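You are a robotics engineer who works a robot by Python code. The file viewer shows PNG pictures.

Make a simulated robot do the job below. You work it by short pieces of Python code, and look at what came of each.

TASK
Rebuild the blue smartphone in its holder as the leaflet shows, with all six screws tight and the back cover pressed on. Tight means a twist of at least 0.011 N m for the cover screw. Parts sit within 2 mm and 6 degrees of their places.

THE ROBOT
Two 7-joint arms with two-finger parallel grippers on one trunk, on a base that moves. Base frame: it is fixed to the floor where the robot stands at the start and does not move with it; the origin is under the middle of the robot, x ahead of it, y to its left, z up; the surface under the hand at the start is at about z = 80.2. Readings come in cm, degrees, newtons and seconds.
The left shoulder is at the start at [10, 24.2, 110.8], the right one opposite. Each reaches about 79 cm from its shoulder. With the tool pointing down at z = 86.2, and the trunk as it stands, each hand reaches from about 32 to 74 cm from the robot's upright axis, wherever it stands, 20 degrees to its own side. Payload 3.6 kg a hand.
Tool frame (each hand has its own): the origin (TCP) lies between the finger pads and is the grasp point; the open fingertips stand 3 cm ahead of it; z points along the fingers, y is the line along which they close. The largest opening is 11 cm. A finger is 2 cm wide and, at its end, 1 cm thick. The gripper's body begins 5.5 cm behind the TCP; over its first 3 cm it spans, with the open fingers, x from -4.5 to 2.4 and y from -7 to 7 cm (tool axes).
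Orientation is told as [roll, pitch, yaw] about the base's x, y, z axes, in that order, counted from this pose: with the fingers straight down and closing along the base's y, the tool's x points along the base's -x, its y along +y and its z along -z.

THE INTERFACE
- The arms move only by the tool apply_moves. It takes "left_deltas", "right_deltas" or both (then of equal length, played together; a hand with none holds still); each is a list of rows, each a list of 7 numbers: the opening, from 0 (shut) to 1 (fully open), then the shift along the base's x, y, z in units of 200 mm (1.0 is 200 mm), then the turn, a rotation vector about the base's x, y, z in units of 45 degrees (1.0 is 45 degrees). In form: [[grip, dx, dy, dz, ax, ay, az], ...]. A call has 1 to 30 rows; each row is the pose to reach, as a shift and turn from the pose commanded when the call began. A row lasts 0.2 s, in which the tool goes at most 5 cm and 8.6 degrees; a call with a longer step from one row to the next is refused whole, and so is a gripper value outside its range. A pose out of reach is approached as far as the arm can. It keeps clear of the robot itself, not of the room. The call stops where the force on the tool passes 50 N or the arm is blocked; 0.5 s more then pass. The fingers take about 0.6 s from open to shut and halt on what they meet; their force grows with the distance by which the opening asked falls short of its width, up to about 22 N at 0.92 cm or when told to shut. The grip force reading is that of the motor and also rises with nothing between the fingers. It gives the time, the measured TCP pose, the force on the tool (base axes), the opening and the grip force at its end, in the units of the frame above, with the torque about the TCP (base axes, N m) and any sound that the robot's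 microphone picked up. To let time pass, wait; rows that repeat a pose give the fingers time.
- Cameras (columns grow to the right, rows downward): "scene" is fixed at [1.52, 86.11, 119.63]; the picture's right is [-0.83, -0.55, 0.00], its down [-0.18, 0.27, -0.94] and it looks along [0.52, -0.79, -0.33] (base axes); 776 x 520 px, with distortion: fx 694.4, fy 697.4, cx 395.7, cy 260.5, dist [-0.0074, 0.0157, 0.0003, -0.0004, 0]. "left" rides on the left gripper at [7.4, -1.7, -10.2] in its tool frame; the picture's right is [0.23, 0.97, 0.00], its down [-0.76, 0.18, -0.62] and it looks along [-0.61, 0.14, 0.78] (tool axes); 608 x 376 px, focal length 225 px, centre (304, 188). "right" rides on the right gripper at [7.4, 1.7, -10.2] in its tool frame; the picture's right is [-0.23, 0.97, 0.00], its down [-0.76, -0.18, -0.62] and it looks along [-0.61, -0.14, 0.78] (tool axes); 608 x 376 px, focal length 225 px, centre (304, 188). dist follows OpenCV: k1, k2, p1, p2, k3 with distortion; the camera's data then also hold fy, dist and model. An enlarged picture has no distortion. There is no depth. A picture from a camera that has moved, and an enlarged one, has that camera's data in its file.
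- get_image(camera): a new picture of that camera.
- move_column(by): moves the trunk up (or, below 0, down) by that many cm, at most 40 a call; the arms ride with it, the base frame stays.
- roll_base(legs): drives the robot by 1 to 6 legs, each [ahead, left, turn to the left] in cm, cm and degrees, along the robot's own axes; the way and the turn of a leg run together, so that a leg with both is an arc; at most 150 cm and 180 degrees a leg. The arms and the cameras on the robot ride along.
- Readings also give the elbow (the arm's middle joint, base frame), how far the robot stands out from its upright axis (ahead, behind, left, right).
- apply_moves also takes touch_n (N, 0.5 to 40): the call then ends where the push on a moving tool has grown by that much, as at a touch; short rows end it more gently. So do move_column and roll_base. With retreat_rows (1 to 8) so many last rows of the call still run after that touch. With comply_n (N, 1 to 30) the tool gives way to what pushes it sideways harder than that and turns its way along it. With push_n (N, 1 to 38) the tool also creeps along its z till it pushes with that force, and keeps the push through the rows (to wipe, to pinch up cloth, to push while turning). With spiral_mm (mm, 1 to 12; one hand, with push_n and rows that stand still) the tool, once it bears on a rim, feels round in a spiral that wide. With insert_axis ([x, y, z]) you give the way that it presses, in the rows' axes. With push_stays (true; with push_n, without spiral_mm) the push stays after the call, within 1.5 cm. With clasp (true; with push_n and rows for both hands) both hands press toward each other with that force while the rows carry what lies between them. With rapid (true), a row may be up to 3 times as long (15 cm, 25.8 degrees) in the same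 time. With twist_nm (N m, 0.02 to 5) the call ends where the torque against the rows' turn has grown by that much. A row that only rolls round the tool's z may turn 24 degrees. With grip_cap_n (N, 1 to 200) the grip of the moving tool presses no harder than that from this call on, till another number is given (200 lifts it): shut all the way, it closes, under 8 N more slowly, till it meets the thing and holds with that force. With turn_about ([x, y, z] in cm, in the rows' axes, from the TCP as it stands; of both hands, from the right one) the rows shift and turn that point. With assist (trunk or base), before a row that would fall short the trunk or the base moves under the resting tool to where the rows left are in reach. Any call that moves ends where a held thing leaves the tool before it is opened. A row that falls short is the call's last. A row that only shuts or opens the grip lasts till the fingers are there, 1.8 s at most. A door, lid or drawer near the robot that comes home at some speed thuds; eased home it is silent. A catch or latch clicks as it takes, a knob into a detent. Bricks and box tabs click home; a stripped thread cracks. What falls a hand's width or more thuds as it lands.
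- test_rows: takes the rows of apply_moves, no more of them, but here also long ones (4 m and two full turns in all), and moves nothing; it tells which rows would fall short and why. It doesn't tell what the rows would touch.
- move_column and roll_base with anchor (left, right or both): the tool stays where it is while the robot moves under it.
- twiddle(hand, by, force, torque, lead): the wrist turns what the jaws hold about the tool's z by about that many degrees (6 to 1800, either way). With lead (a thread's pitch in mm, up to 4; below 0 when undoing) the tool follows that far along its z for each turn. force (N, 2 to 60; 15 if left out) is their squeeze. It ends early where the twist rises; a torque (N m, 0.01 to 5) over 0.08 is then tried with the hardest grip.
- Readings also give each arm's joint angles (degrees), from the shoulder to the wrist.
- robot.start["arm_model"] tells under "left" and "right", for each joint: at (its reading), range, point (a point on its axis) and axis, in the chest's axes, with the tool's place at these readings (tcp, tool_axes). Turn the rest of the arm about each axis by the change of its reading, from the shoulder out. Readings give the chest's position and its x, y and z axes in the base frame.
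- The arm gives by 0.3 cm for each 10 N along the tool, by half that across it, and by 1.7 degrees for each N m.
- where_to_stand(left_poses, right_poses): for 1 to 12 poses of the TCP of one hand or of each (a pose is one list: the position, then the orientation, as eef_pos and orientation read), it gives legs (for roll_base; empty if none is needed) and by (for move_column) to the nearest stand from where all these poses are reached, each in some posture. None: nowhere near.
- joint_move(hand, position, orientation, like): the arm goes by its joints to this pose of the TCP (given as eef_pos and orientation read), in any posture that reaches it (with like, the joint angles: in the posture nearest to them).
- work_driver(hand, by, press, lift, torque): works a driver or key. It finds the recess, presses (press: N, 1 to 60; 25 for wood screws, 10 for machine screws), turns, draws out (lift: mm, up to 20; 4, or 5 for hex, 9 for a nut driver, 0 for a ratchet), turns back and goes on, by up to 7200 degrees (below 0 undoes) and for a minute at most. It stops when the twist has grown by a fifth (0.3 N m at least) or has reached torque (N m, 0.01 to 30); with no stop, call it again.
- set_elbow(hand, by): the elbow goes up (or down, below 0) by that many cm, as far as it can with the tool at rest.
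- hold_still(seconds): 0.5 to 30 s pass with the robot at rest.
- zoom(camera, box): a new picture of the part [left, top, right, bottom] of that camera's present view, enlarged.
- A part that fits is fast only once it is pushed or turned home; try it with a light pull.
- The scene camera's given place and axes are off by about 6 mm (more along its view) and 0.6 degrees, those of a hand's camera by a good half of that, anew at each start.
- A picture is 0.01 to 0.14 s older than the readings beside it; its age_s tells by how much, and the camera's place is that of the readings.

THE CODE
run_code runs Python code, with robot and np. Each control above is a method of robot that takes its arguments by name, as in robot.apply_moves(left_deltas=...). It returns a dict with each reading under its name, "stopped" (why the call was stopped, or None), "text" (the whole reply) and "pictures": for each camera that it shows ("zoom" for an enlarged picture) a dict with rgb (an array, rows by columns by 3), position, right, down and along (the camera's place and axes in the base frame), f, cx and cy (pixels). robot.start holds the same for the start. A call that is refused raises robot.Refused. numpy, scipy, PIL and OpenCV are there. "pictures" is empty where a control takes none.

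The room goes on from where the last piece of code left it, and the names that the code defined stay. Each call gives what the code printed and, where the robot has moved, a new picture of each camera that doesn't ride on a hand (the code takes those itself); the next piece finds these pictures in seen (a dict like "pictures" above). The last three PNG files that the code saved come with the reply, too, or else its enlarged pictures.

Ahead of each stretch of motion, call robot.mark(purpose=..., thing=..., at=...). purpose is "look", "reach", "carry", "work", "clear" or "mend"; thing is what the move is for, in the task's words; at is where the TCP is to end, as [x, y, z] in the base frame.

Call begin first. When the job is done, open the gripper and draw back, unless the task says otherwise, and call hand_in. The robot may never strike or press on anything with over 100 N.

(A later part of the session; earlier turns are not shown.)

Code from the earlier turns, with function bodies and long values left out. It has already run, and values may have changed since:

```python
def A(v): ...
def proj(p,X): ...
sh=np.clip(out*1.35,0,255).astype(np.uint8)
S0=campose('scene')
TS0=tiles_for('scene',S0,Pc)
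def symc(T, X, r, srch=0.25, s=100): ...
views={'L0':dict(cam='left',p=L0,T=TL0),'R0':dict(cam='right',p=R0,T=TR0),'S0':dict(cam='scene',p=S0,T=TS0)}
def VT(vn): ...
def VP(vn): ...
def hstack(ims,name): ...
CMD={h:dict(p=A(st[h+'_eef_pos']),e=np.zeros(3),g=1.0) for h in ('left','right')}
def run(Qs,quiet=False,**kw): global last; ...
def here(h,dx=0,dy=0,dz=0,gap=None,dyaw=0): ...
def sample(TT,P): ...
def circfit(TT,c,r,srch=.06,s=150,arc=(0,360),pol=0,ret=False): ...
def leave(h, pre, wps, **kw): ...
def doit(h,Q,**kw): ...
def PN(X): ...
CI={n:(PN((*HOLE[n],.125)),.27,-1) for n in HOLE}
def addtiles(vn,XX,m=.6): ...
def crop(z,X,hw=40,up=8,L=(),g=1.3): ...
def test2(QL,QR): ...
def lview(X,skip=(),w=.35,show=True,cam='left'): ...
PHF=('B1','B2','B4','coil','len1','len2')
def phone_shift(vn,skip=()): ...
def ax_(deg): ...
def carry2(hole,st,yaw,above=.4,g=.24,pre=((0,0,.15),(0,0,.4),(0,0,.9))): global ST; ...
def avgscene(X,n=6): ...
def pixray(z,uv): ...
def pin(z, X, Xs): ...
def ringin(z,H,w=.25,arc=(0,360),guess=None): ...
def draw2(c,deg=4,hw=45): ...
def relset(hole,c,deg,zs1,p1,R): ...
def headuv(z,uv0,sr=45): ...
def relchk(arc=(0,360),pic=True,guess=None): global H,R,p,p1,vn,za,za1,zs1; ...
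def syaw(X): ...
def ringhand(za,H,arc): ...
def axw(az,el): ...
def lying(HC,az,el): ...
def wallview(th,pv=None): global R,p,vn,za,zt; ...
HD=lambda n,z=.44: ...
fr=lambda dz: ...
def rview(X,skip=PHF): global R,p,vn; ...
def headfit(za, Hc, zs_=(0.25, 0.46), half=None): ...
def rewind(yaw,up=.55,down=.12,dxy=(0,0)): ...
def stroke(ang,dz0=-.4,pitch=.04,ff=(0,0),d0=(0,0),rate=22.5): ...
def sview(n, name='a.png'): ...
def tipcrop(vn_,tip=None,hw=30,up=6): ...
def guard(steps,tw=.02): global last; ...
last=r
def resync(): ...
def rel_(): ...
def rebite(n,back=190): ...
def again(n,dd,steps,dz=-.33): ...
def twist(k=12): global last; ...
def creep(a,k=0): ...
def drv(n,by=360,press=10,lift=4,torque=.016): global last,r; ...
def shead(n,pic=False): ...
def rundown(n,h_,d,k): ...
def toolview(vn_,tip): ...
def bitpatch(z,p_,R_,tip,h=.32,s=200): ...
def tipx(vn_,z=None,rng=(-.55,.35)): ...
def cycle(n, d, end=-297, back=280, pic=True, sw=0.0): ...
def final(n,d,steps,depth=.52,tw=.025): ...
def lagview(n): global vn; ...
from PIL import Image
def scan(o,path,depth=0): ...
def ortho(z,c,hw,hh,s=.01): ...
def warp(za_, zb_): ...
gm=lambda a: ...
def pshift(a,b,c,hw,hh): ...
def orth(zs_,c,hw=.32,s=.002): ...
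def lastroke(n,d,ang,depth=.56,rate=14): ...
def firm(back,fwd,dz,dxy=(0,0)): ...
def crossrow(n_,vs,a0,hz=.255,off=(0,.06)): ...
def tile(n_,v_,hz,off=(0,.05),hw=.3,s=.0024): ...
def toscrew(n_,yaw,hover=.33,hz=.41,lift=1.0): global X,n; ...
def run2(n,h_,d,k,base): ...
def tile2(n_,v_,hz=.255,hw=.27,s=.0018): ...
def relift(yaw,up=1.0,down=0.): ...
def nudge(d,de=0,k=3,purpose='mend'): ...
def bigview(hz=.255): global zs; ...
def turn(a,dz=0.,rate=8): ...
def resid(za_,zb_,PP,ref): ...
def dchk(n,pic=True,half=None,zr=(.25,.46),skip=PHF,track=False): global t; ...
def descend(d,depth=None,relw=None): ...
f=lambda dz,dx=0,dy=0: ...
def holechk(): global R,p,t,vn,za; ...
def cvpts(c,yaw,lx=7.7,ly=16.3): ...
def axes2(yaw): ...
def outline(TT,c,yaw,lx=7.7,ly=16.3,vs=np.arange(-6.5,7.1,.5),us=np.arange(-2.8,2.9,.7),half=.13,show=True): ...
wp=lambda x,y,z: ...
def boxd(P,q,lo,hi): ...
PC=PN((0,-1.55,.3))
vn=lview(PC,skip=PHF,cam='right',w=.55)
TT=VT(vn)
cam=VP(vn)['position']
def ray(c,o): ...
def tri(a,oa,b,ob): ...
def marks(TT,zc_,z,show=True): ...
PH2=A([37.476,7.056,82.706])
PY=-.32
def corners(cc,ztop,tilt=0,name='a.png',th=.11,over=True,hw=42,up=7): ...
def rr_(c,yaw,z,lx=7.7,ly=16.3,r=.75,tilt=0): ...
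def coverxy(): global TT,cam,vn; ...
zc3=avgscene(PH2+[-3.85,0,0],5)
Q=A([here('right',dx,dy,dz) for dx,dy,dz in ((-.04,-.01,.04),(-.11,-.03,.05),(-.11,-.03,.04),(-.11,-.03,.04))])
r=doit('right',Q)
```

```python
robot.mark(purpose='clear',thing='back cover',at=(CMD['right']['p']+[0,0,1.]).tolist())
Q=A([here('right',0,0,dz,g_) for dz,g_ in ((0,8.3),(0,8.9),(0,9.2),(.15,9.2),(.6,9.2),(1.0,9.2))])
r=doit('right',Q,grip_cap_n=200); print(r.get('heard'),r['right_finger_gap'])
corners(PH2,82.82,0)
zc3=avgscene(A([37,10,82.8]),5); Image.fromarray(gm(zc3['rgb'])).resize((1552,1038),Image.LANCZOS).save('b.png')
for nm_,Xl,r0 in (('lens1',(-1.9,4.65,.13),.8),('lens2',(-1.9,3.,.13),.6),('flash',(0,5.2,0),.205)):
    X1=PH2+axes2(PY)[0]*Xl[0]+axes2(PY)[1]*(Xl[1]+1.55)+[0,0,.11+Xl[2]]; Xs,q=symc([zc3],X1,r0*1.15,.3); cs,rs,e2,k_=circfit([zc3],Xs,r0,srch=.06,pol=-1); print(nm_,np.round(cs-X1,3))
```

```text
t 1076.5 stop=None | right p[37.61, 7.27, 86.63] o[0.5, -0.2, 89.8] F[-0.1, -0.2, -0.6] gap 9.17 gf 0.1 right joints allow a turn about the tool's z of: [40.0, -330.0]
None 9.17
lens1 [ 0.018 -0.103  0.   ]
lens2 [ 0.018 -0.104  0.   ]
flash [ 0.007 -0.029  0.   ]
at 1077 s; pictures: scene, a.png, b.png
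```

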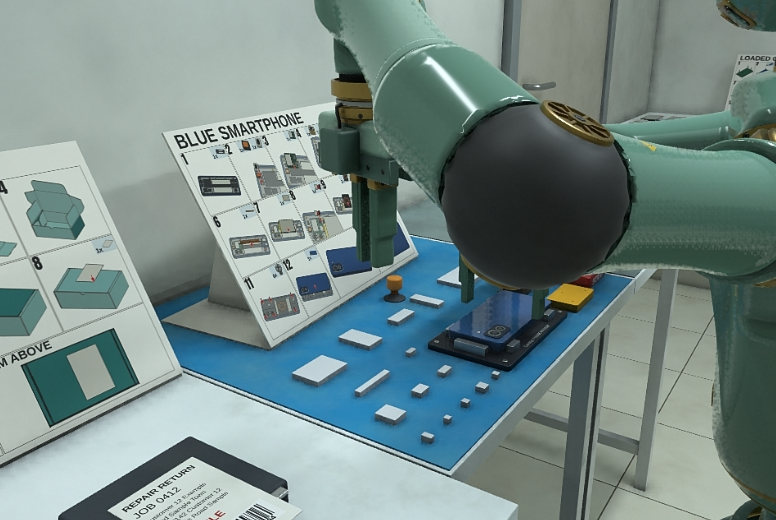

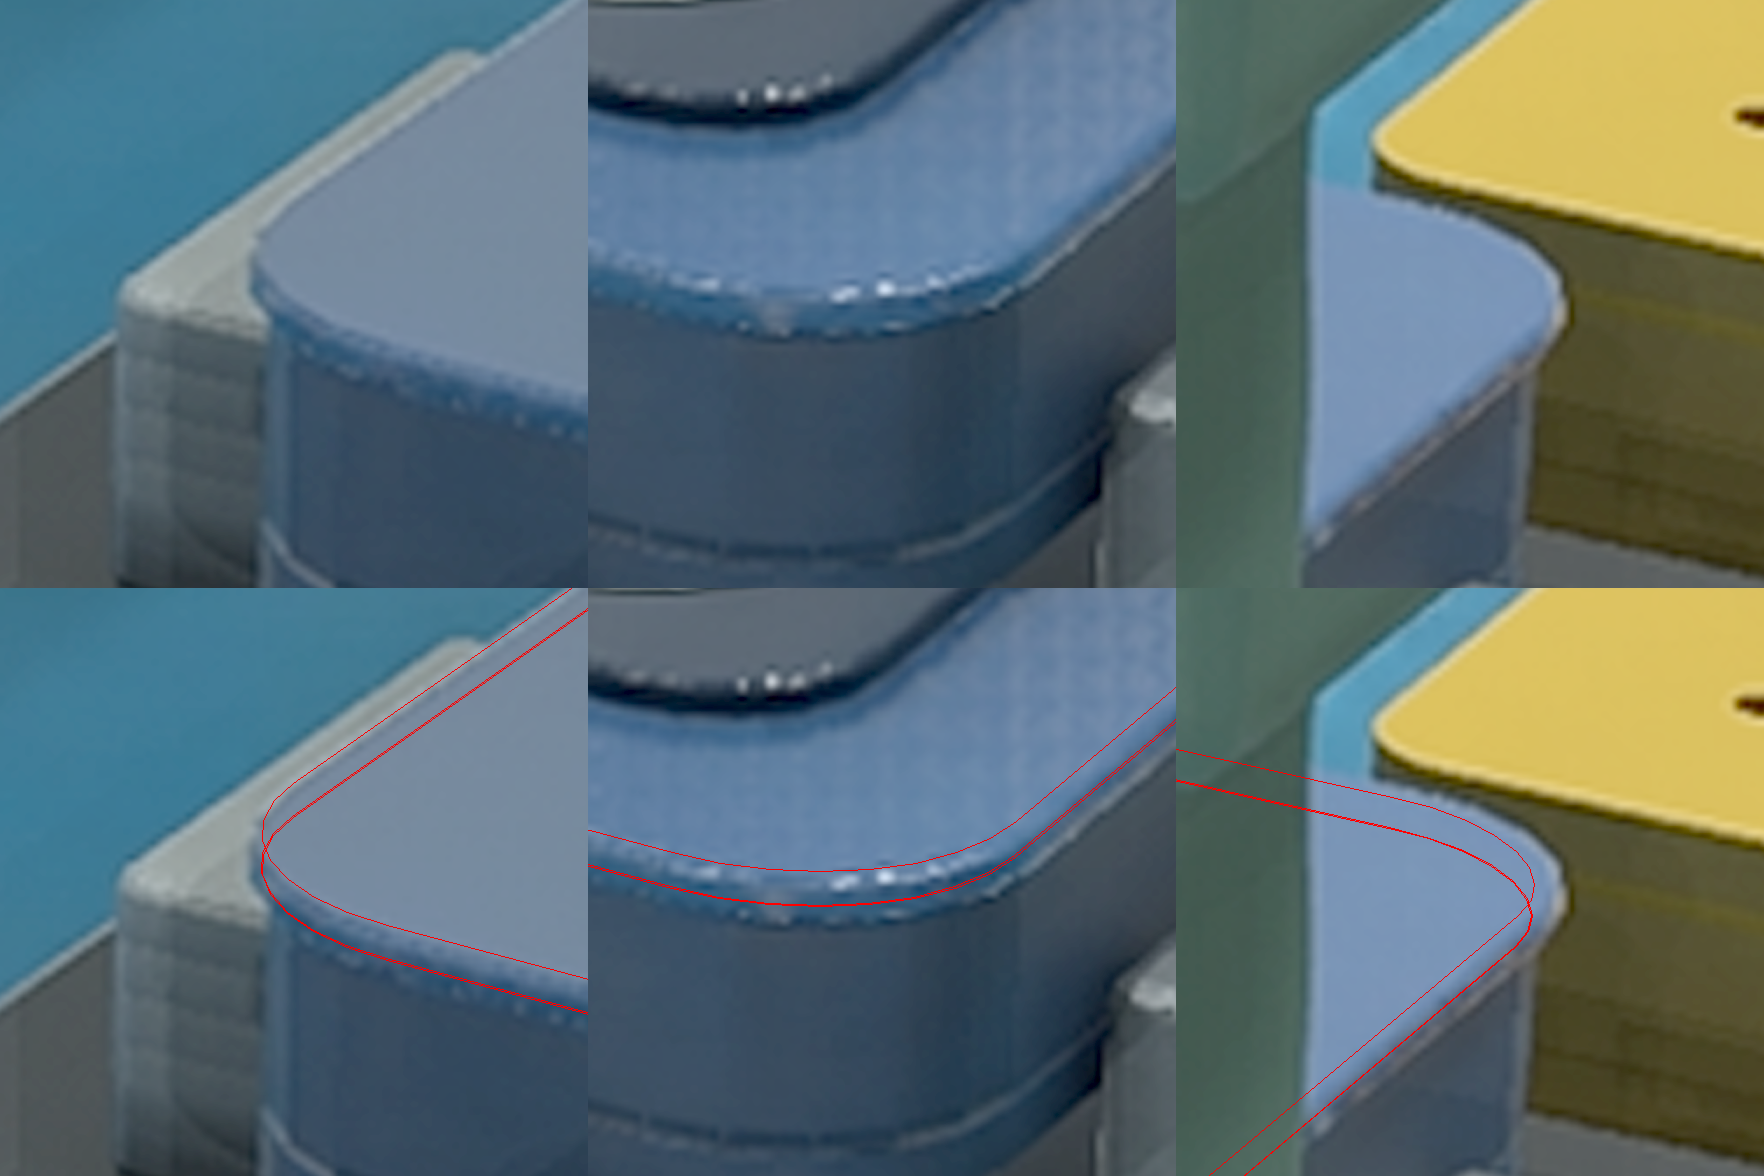

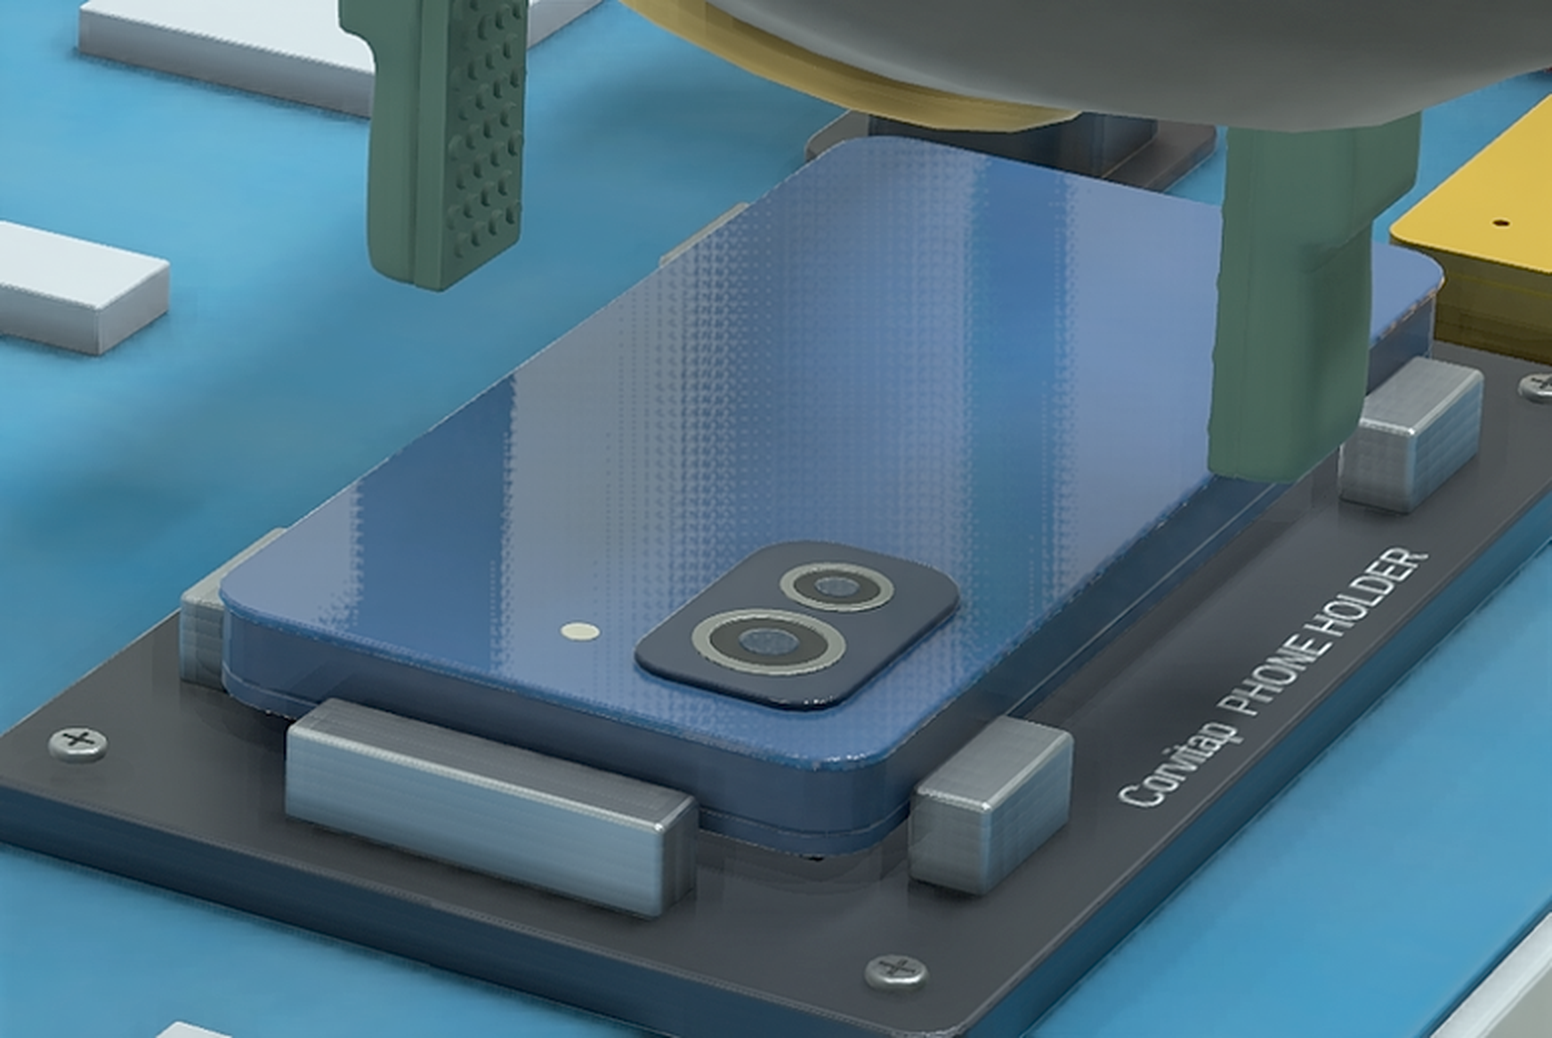

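```python
zb4=zc3
robot.mark(purpose='work',thing='back cover',at=[37.48,7.1,85.82])
Q=A([here('right',0,-.1,-z,g_) for z,g_ in ((0,7.),(.1,5.),(.3,4.4),(.6,4.4),(.85,4.4),(1.05,4.4),(1.2,4.4),(1.35,4.4),(1.42,4.4),(1.42,4.4),(1.42,4.4))])
Q[:,3]-=.2
r=doit('right',Q); print('F',r.get('right_mean force'),r['right_ft_torque'],'HEARD',r.get('heard'))
corners(PH2,82.82,0)
```

```text
t 1078.8 stop=None | right p[37.56, 7.06, 85.79] o[0.1, -0.3, 89.8] F[-1.1, -1.8, 11.6] gap 4.44 gf 0.7 right joints allow a turn about the tool's z of: [40.0, -330.0] heard: snap
F [-0.72, -0.99, 11.83] [-0.06, -0.1, 0.03] HEARD snap
at 1079 s; pictures: scene, a.png
```

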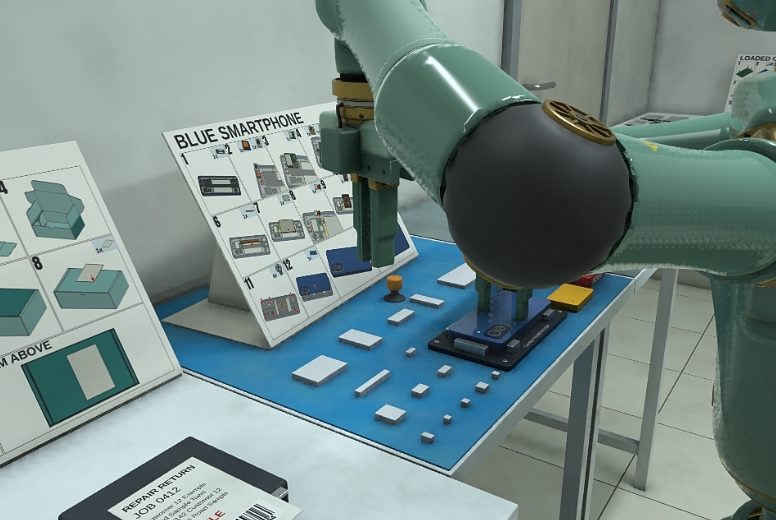

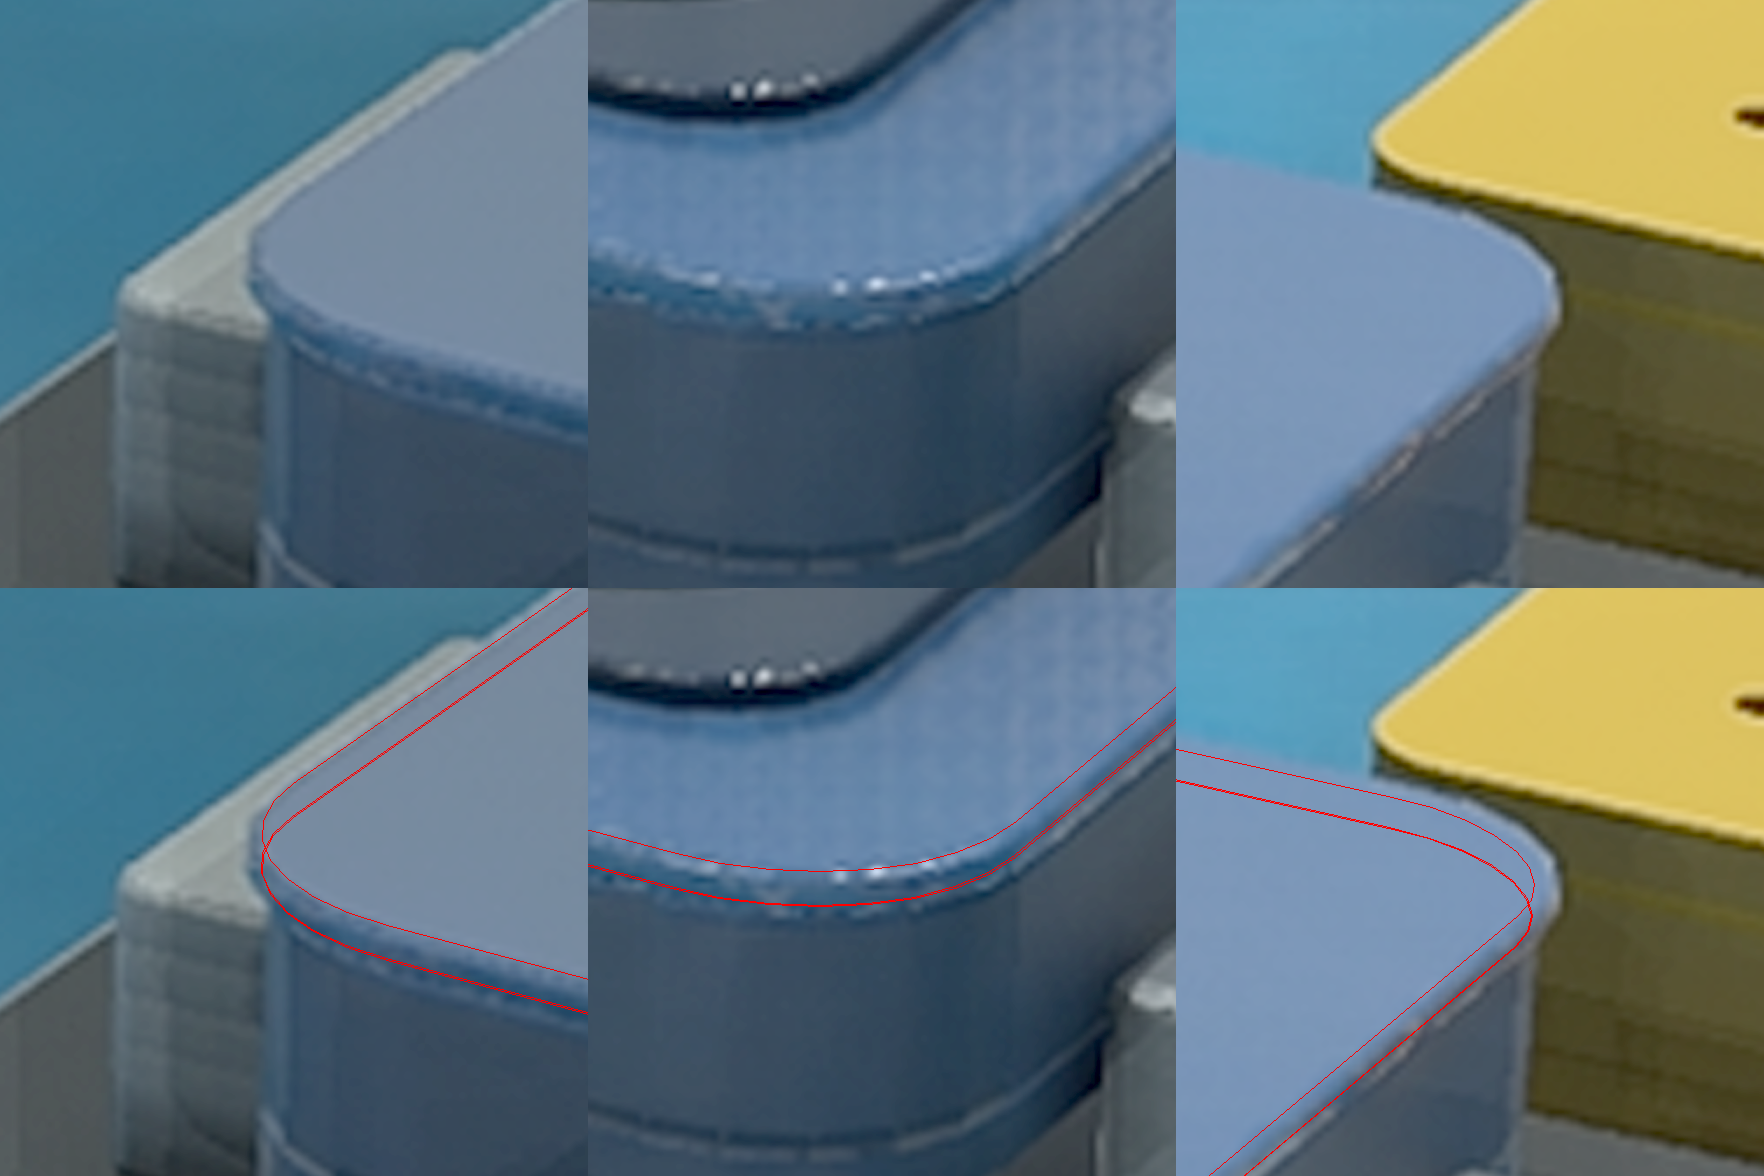

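```python
end=here('right',0,0,16,11); robot.mark(purpose='clear',thing='back cover',at=end[:3].tolist())
QR=leave('right',[(0,0,.25),(0,0,.6),(0,0,1.2)],[end],v=3.2); QR[:3,6]=4.4; QR[3:,6]=np.minimum(11,4.4+2.4*np.arange(1,len(QR)-2))
QL=A([here('left',gap=min(11,1.2+2.4*(i+1))) for i in range(len(QR))])
print(test2(QL,QR))
r=run({'left':QL,'right':QR}); print('heard',r.get('heard'),r['right_elbow'])
corners(PH2,82.82,0,name='c.png')
zc3=avgscene(A([37.3,8,82.8]),5); Image.fromarray(gm(zc3['rgb'])).resize((1552,1038),Image.LANCZOS).save('a.png')
im=robot.get_image(camera='right')['pictures']['right']; Image.fromarray(gm(im['rgb'])).resize((1216,752),Image.LANCZOS).save('b.png')
```

```text
every row is in reach
t 1081.5 stop=None | left p[36.97, 36.97, 101.92] o[0.0, 0.4, 70.3] F[-0.5, 0.1, -0.4] gap 10.8 gf 0.1 | right p[37.76, 7.04, 101.31] o[0.2, -0.2, 89.8] F[-0.7, 0.3, -0.4] gap 10.95 gf 0.0 left joints allow a turn about the tool's z of: [50.0, -300.0] right joints allow a turn about the tool's z of: [60.0, -310.0]
heard None [37.71, -20.48, 111.03]
at 1081 s; pictures: scene, c.png, a.png, b.png
```

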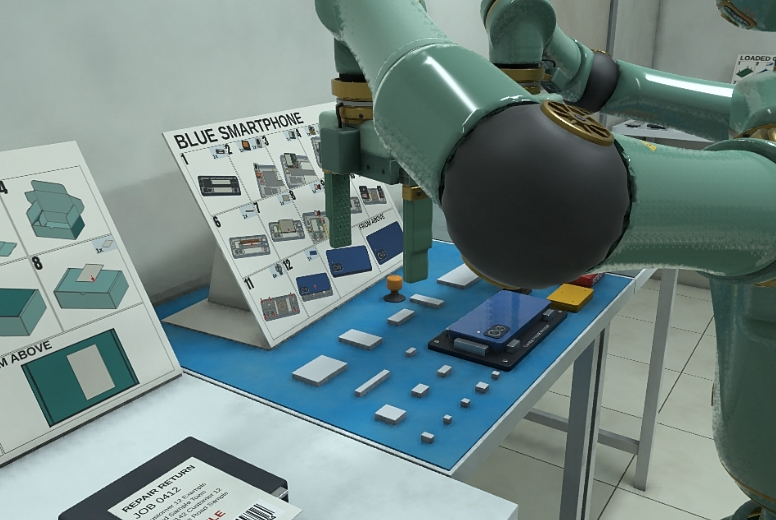

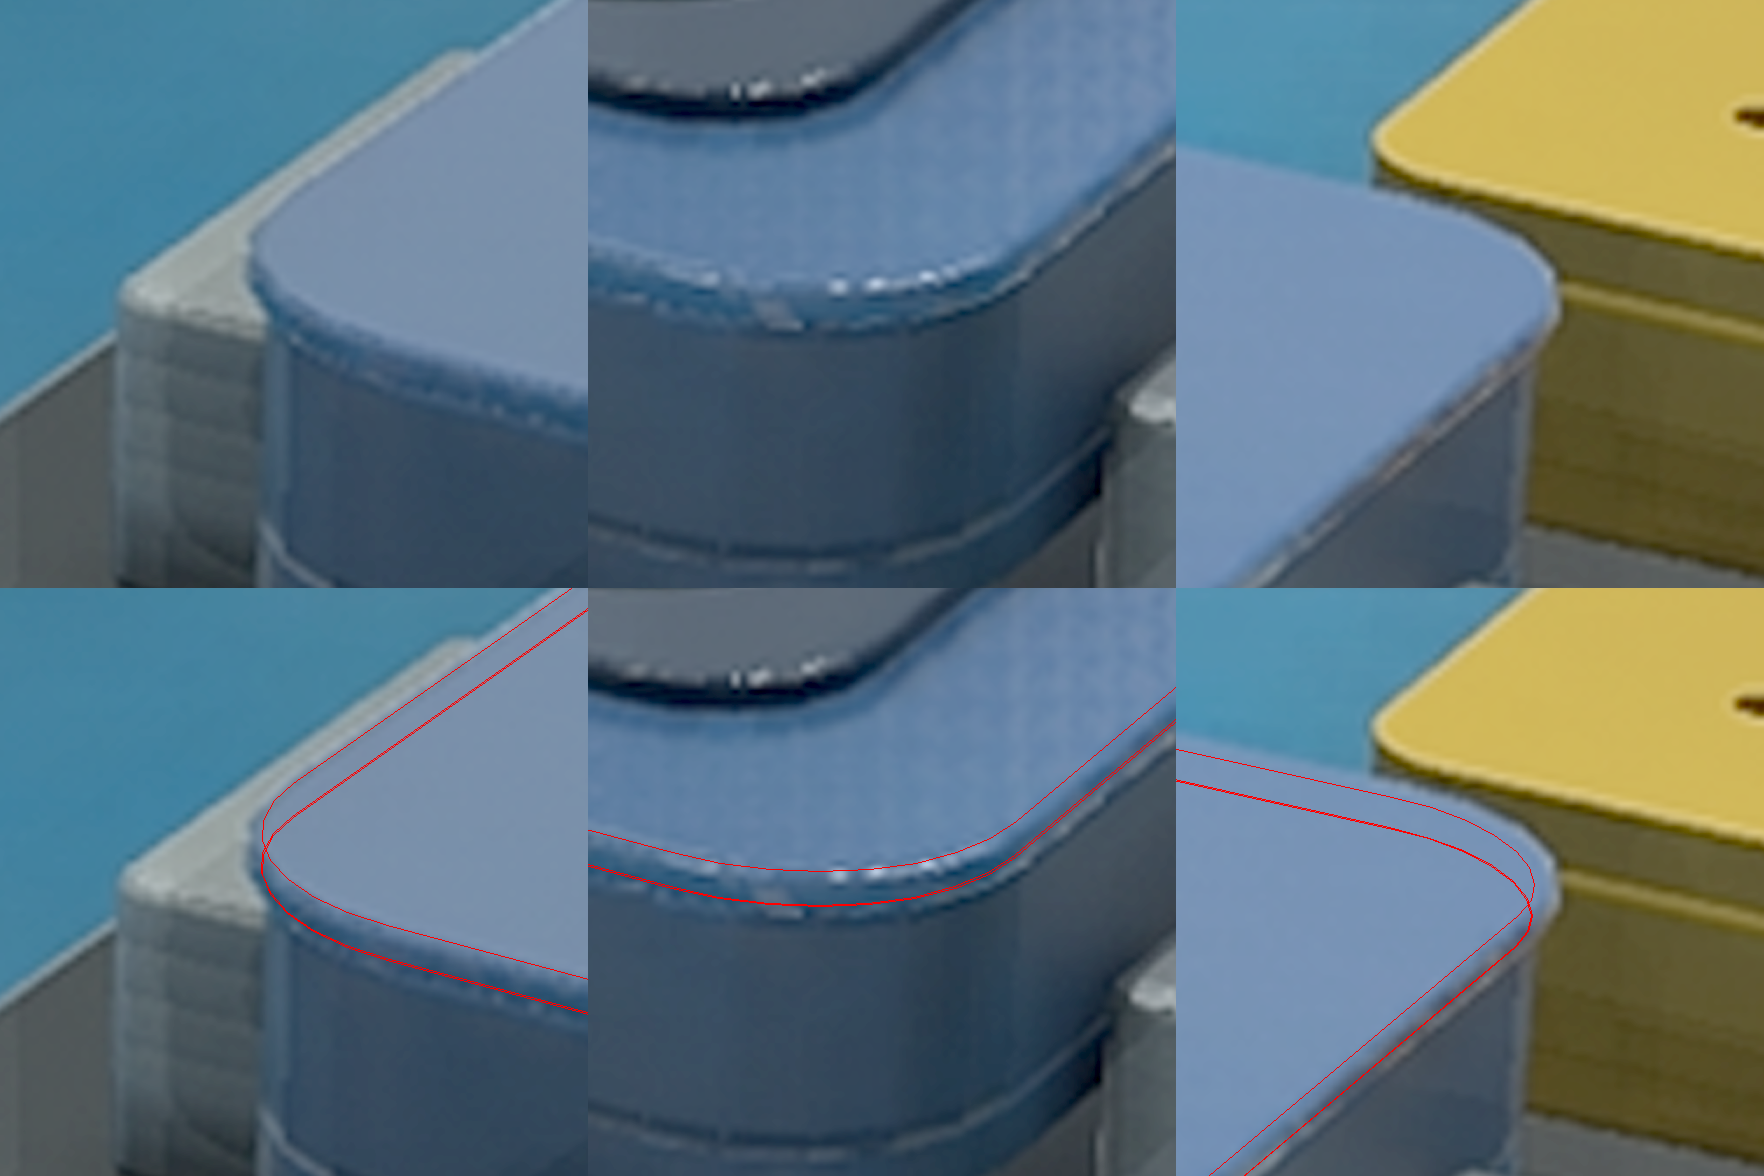

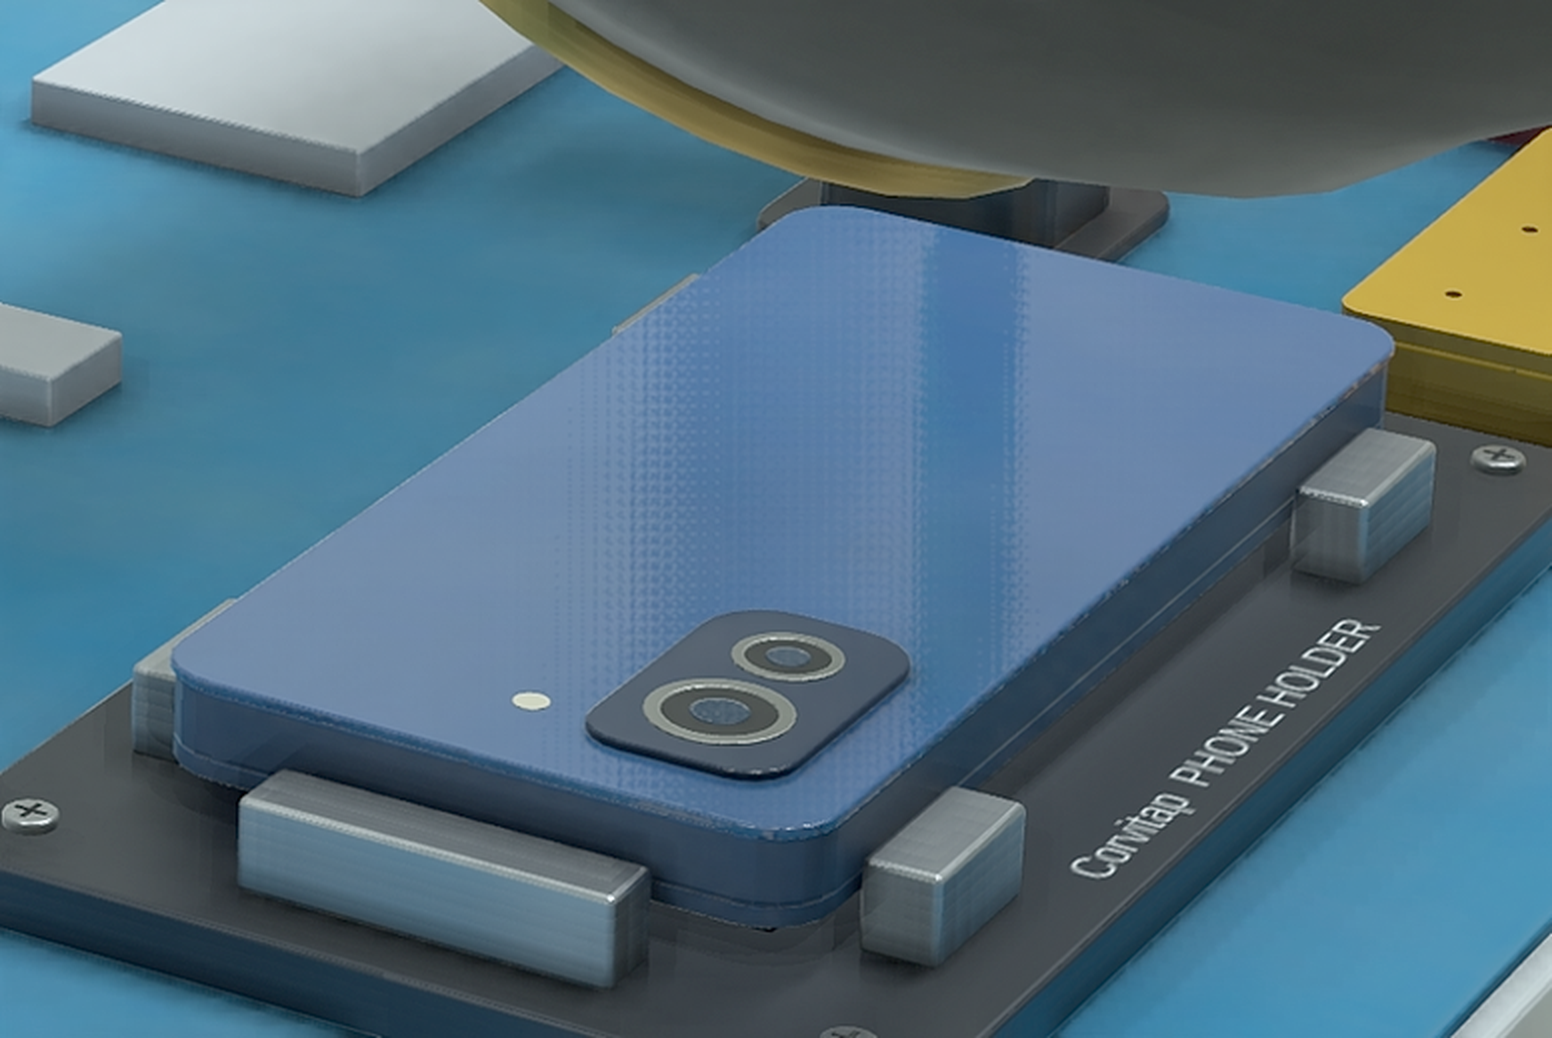

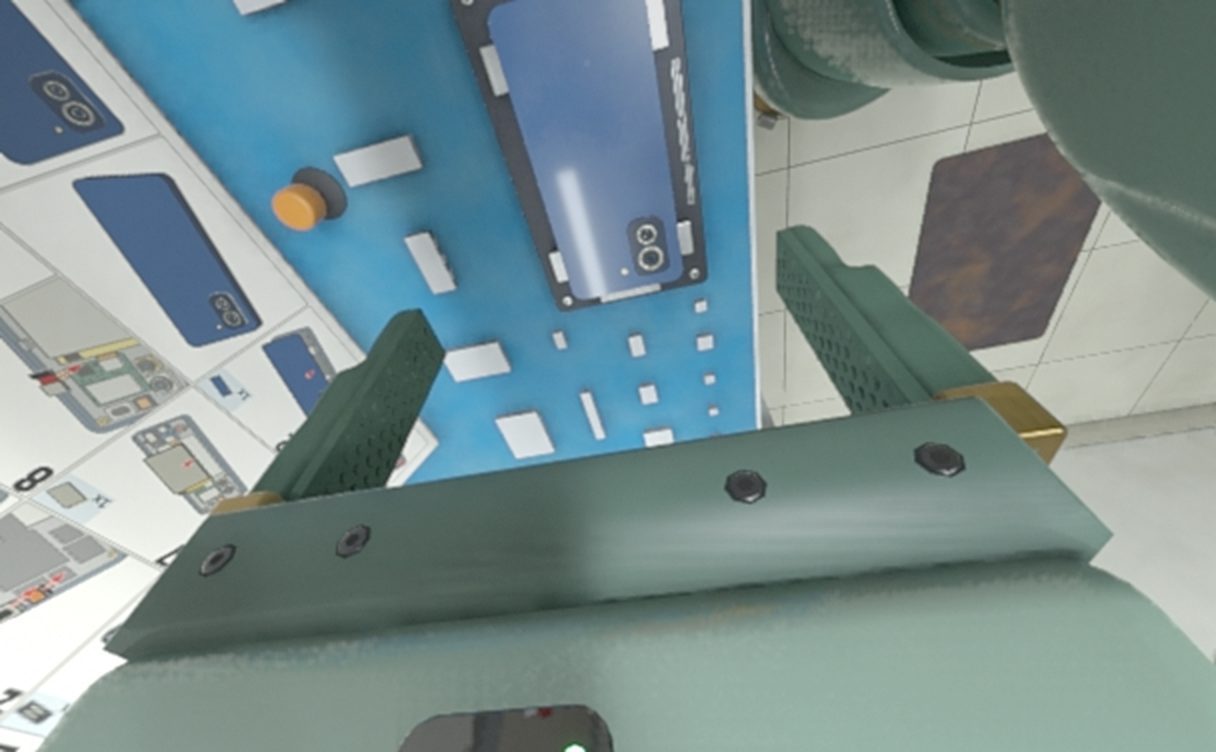

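```python
z_=avgscene(A([39,2,83.]),6); base=A([41.93,-7.45,0])
mir=lambda z:base+[0,0,2*82.82-z]
L=[[mir(84.8)+[s*.65*-.83,s*.65*-.55,0],mir(94.)+[s*.65*-.83,s*.65*-.55,0]] for s in (1,-1)]
m=mir(89.); zr2=avgscene(m,6); hstack([crop(zr2,m,hw=240,up=2,g=1.3),crop(zr2,m,hw=240,up=2,g=1.3,L=L)],'a.png')
im=robot.get_image(camera='left')['pictures']['left']; Image.fromarray(gm(im['rgb'])).save('b.png')
S1=robot.get_image(camera='scene')['pictures']['scene']; Image.fromarray(np.hstack([S0['rgb'],S1['rgb']])).save('c.png')
```

```text
at 1081 s; pictures: a.png, b.png, c.png
```

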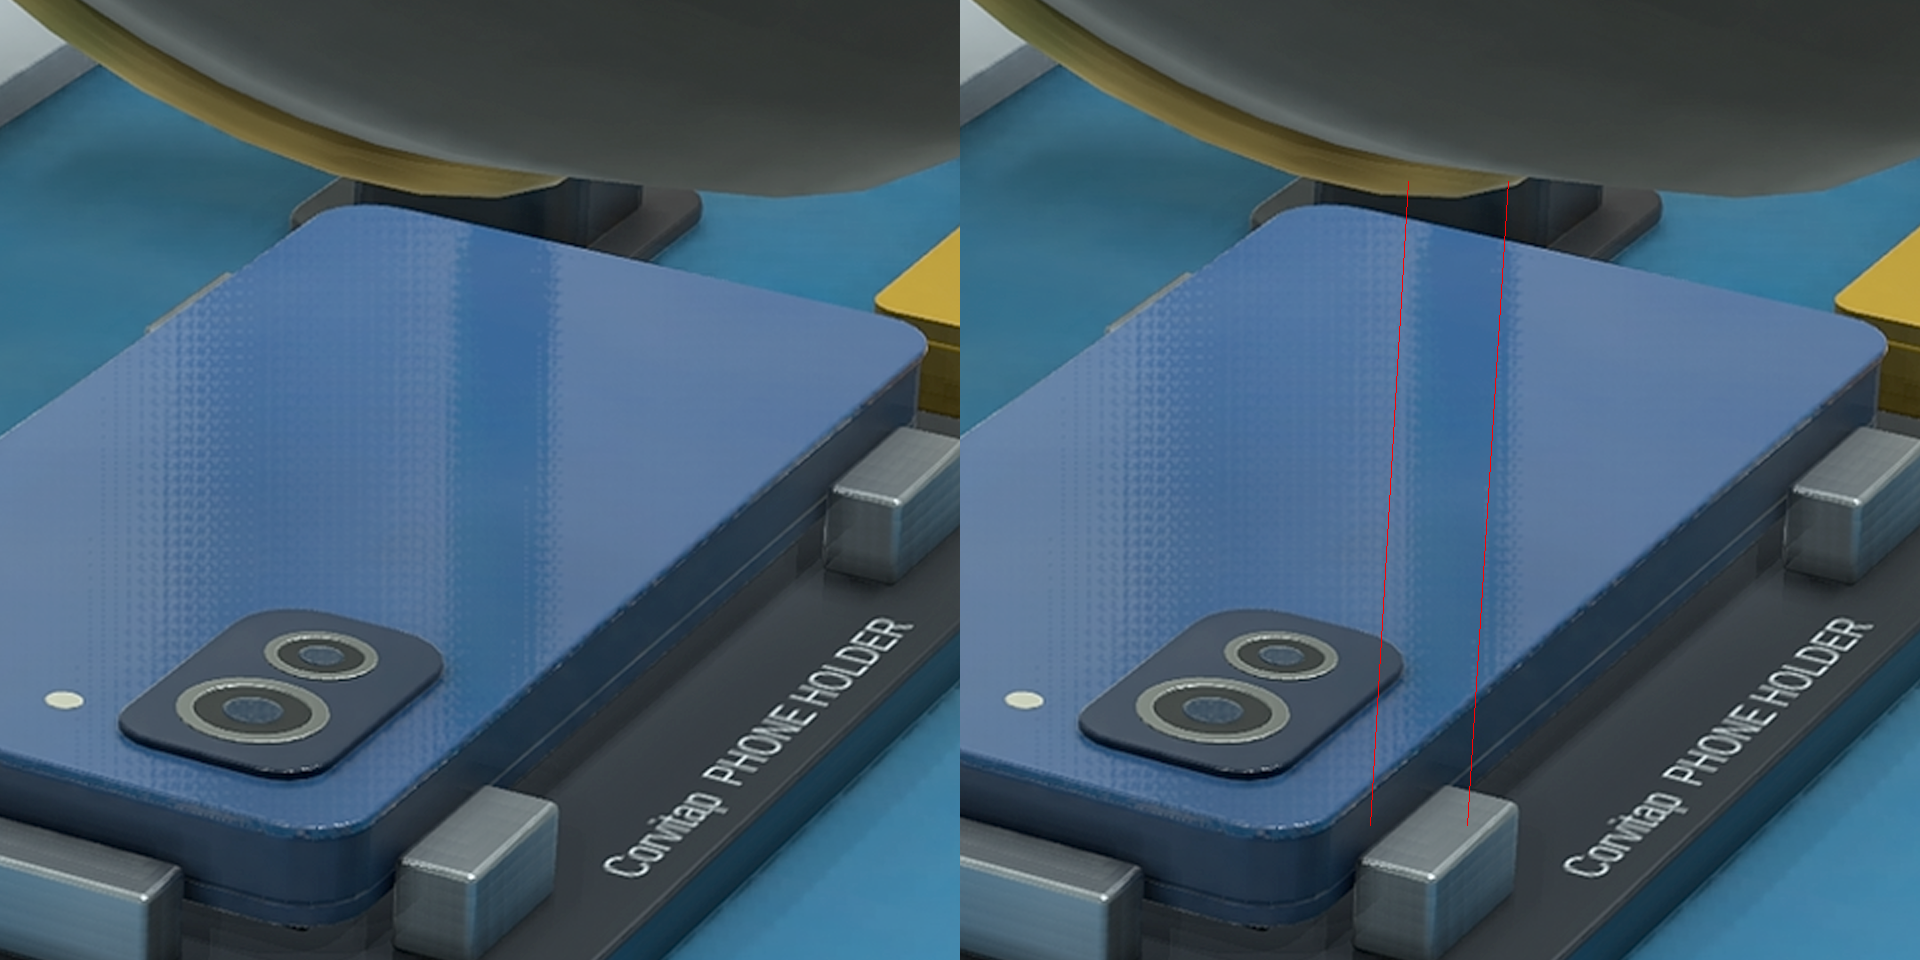

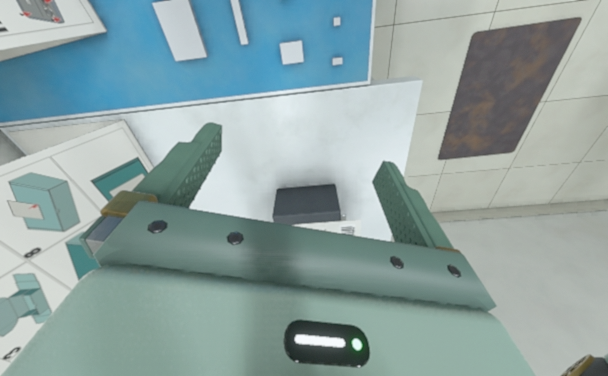

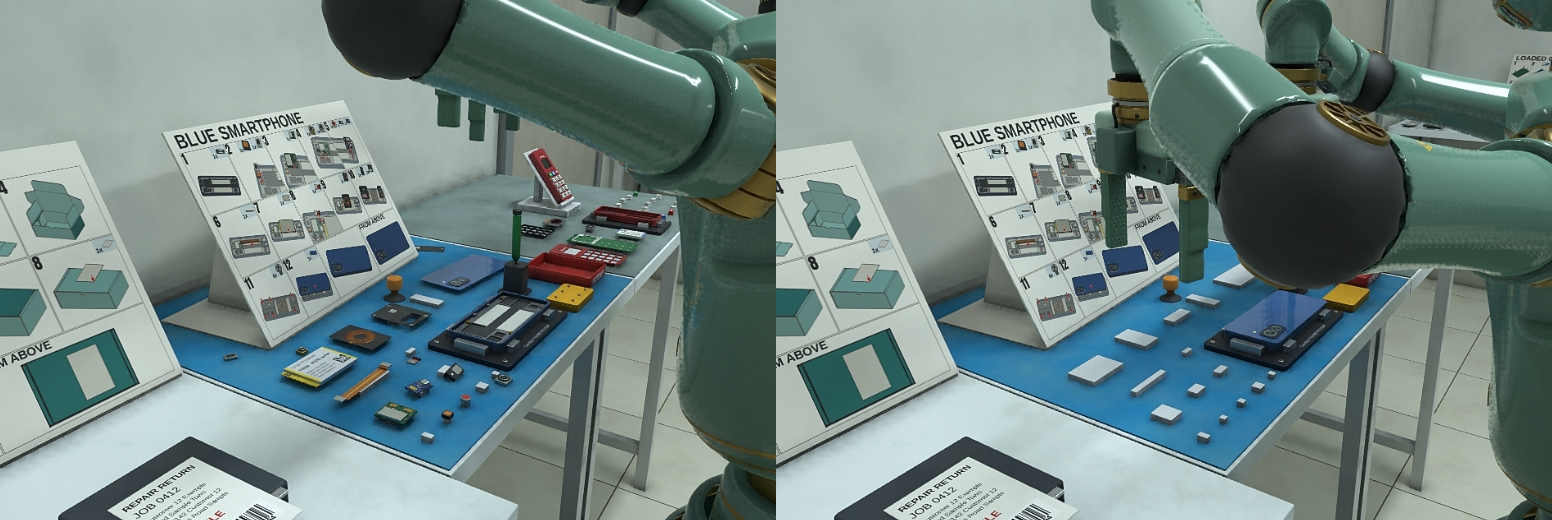

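```python
def onmat(uv,z=80.4):
    D=(uv[0]-S0['cx'])/S0['f']*A(S0['right'])+(uv[1]-S0['cy'])/S0['f']*A(S0['down'])+A(S0['along']); return A(S0['position'])+D*(z-S0['position'][2])/D[2]
ims=[]
for uv in ((229,356),(301,351)):
    Xo=onmat(uv); print(np.round(Xo,1))
    best=max(TS0,key=lambda z:min(*proj(z,Xo),776-proj(z,Xo)[0],519-proj(z,Xo)[1]))
    ims+= [crop(best,Xo,hw=70,up=3,g=1.5),crop(avgscene(Xo,2),Xo,hw=70,up=3,g=1.5)]
    print([ (k,views[k]['st']['time_s'],views[k]['st']['left_finger_gap']) for k in views if 'st' in views[k] and np.linalg.norm(A(views[k]['st']['left_eef_pos'])[:2]-Xo[:2])<1.5])
hstack(ims,'a.png'); Image.fromarray(sh.astype(np.uint8)).resize((1800,1275),Image.LANCZOS).save('b.png')
```

```text
[61.3 33.3 80.4]
[('L10', 24.2, 2.11), ('L11', 25.7, 2.11), ('L12', 26.4, 2.11), ('L13', 27.2, 1.58)]
[54.8 27.4 80.4]
[]
at 1081 s; pictures: a.png, b.png
```

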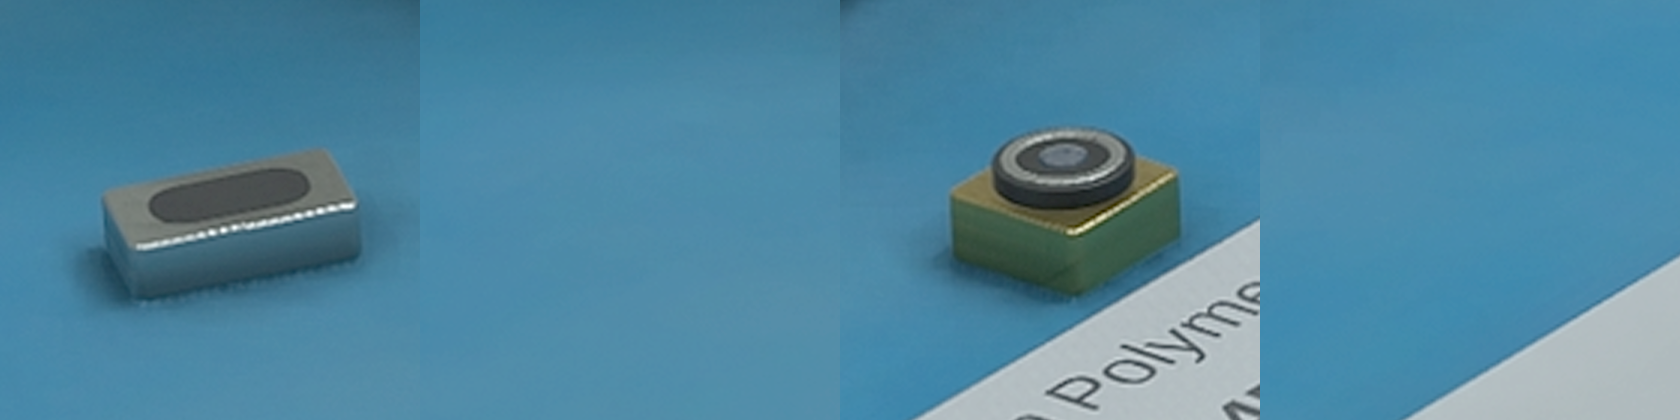

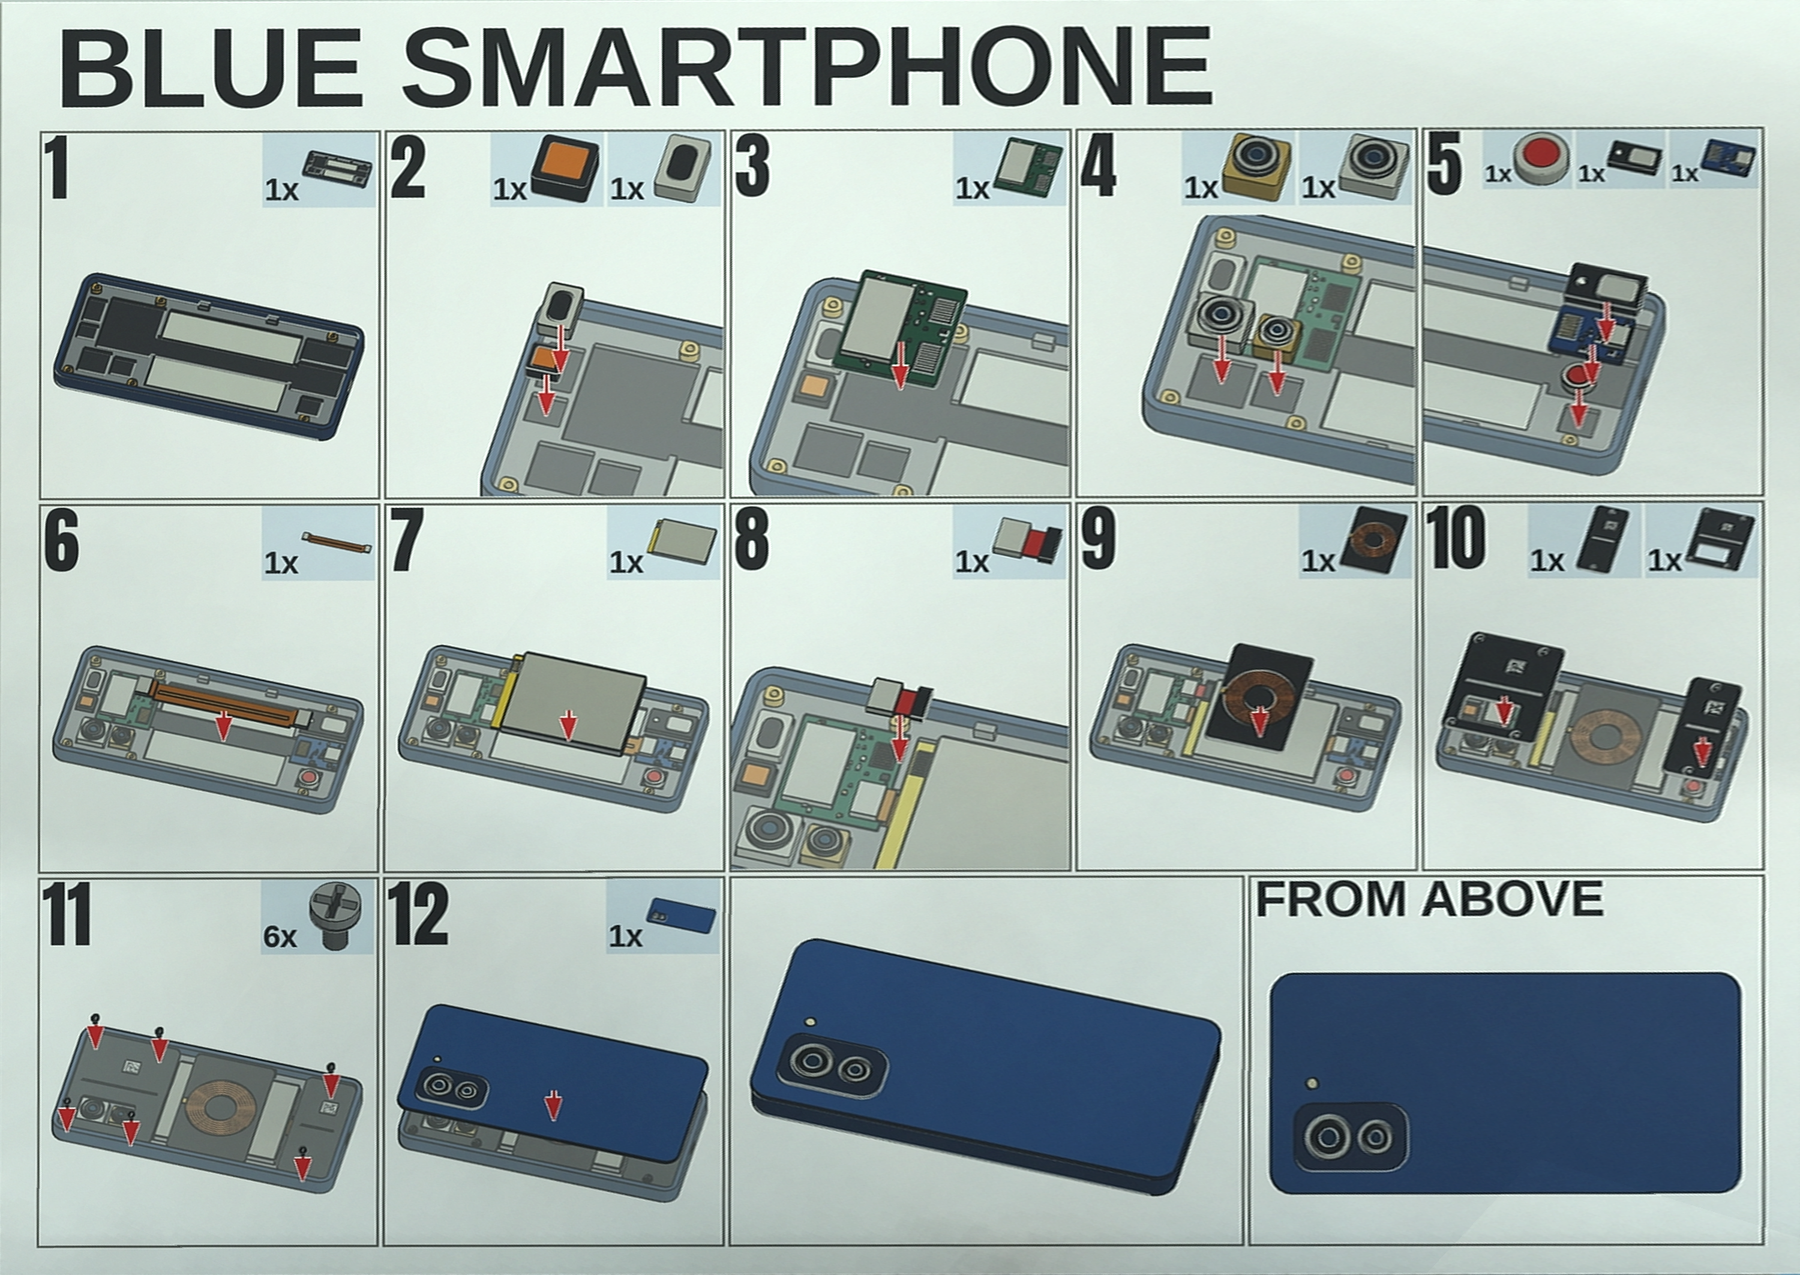

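Request:
hand_in()

```text
Handed in.
```

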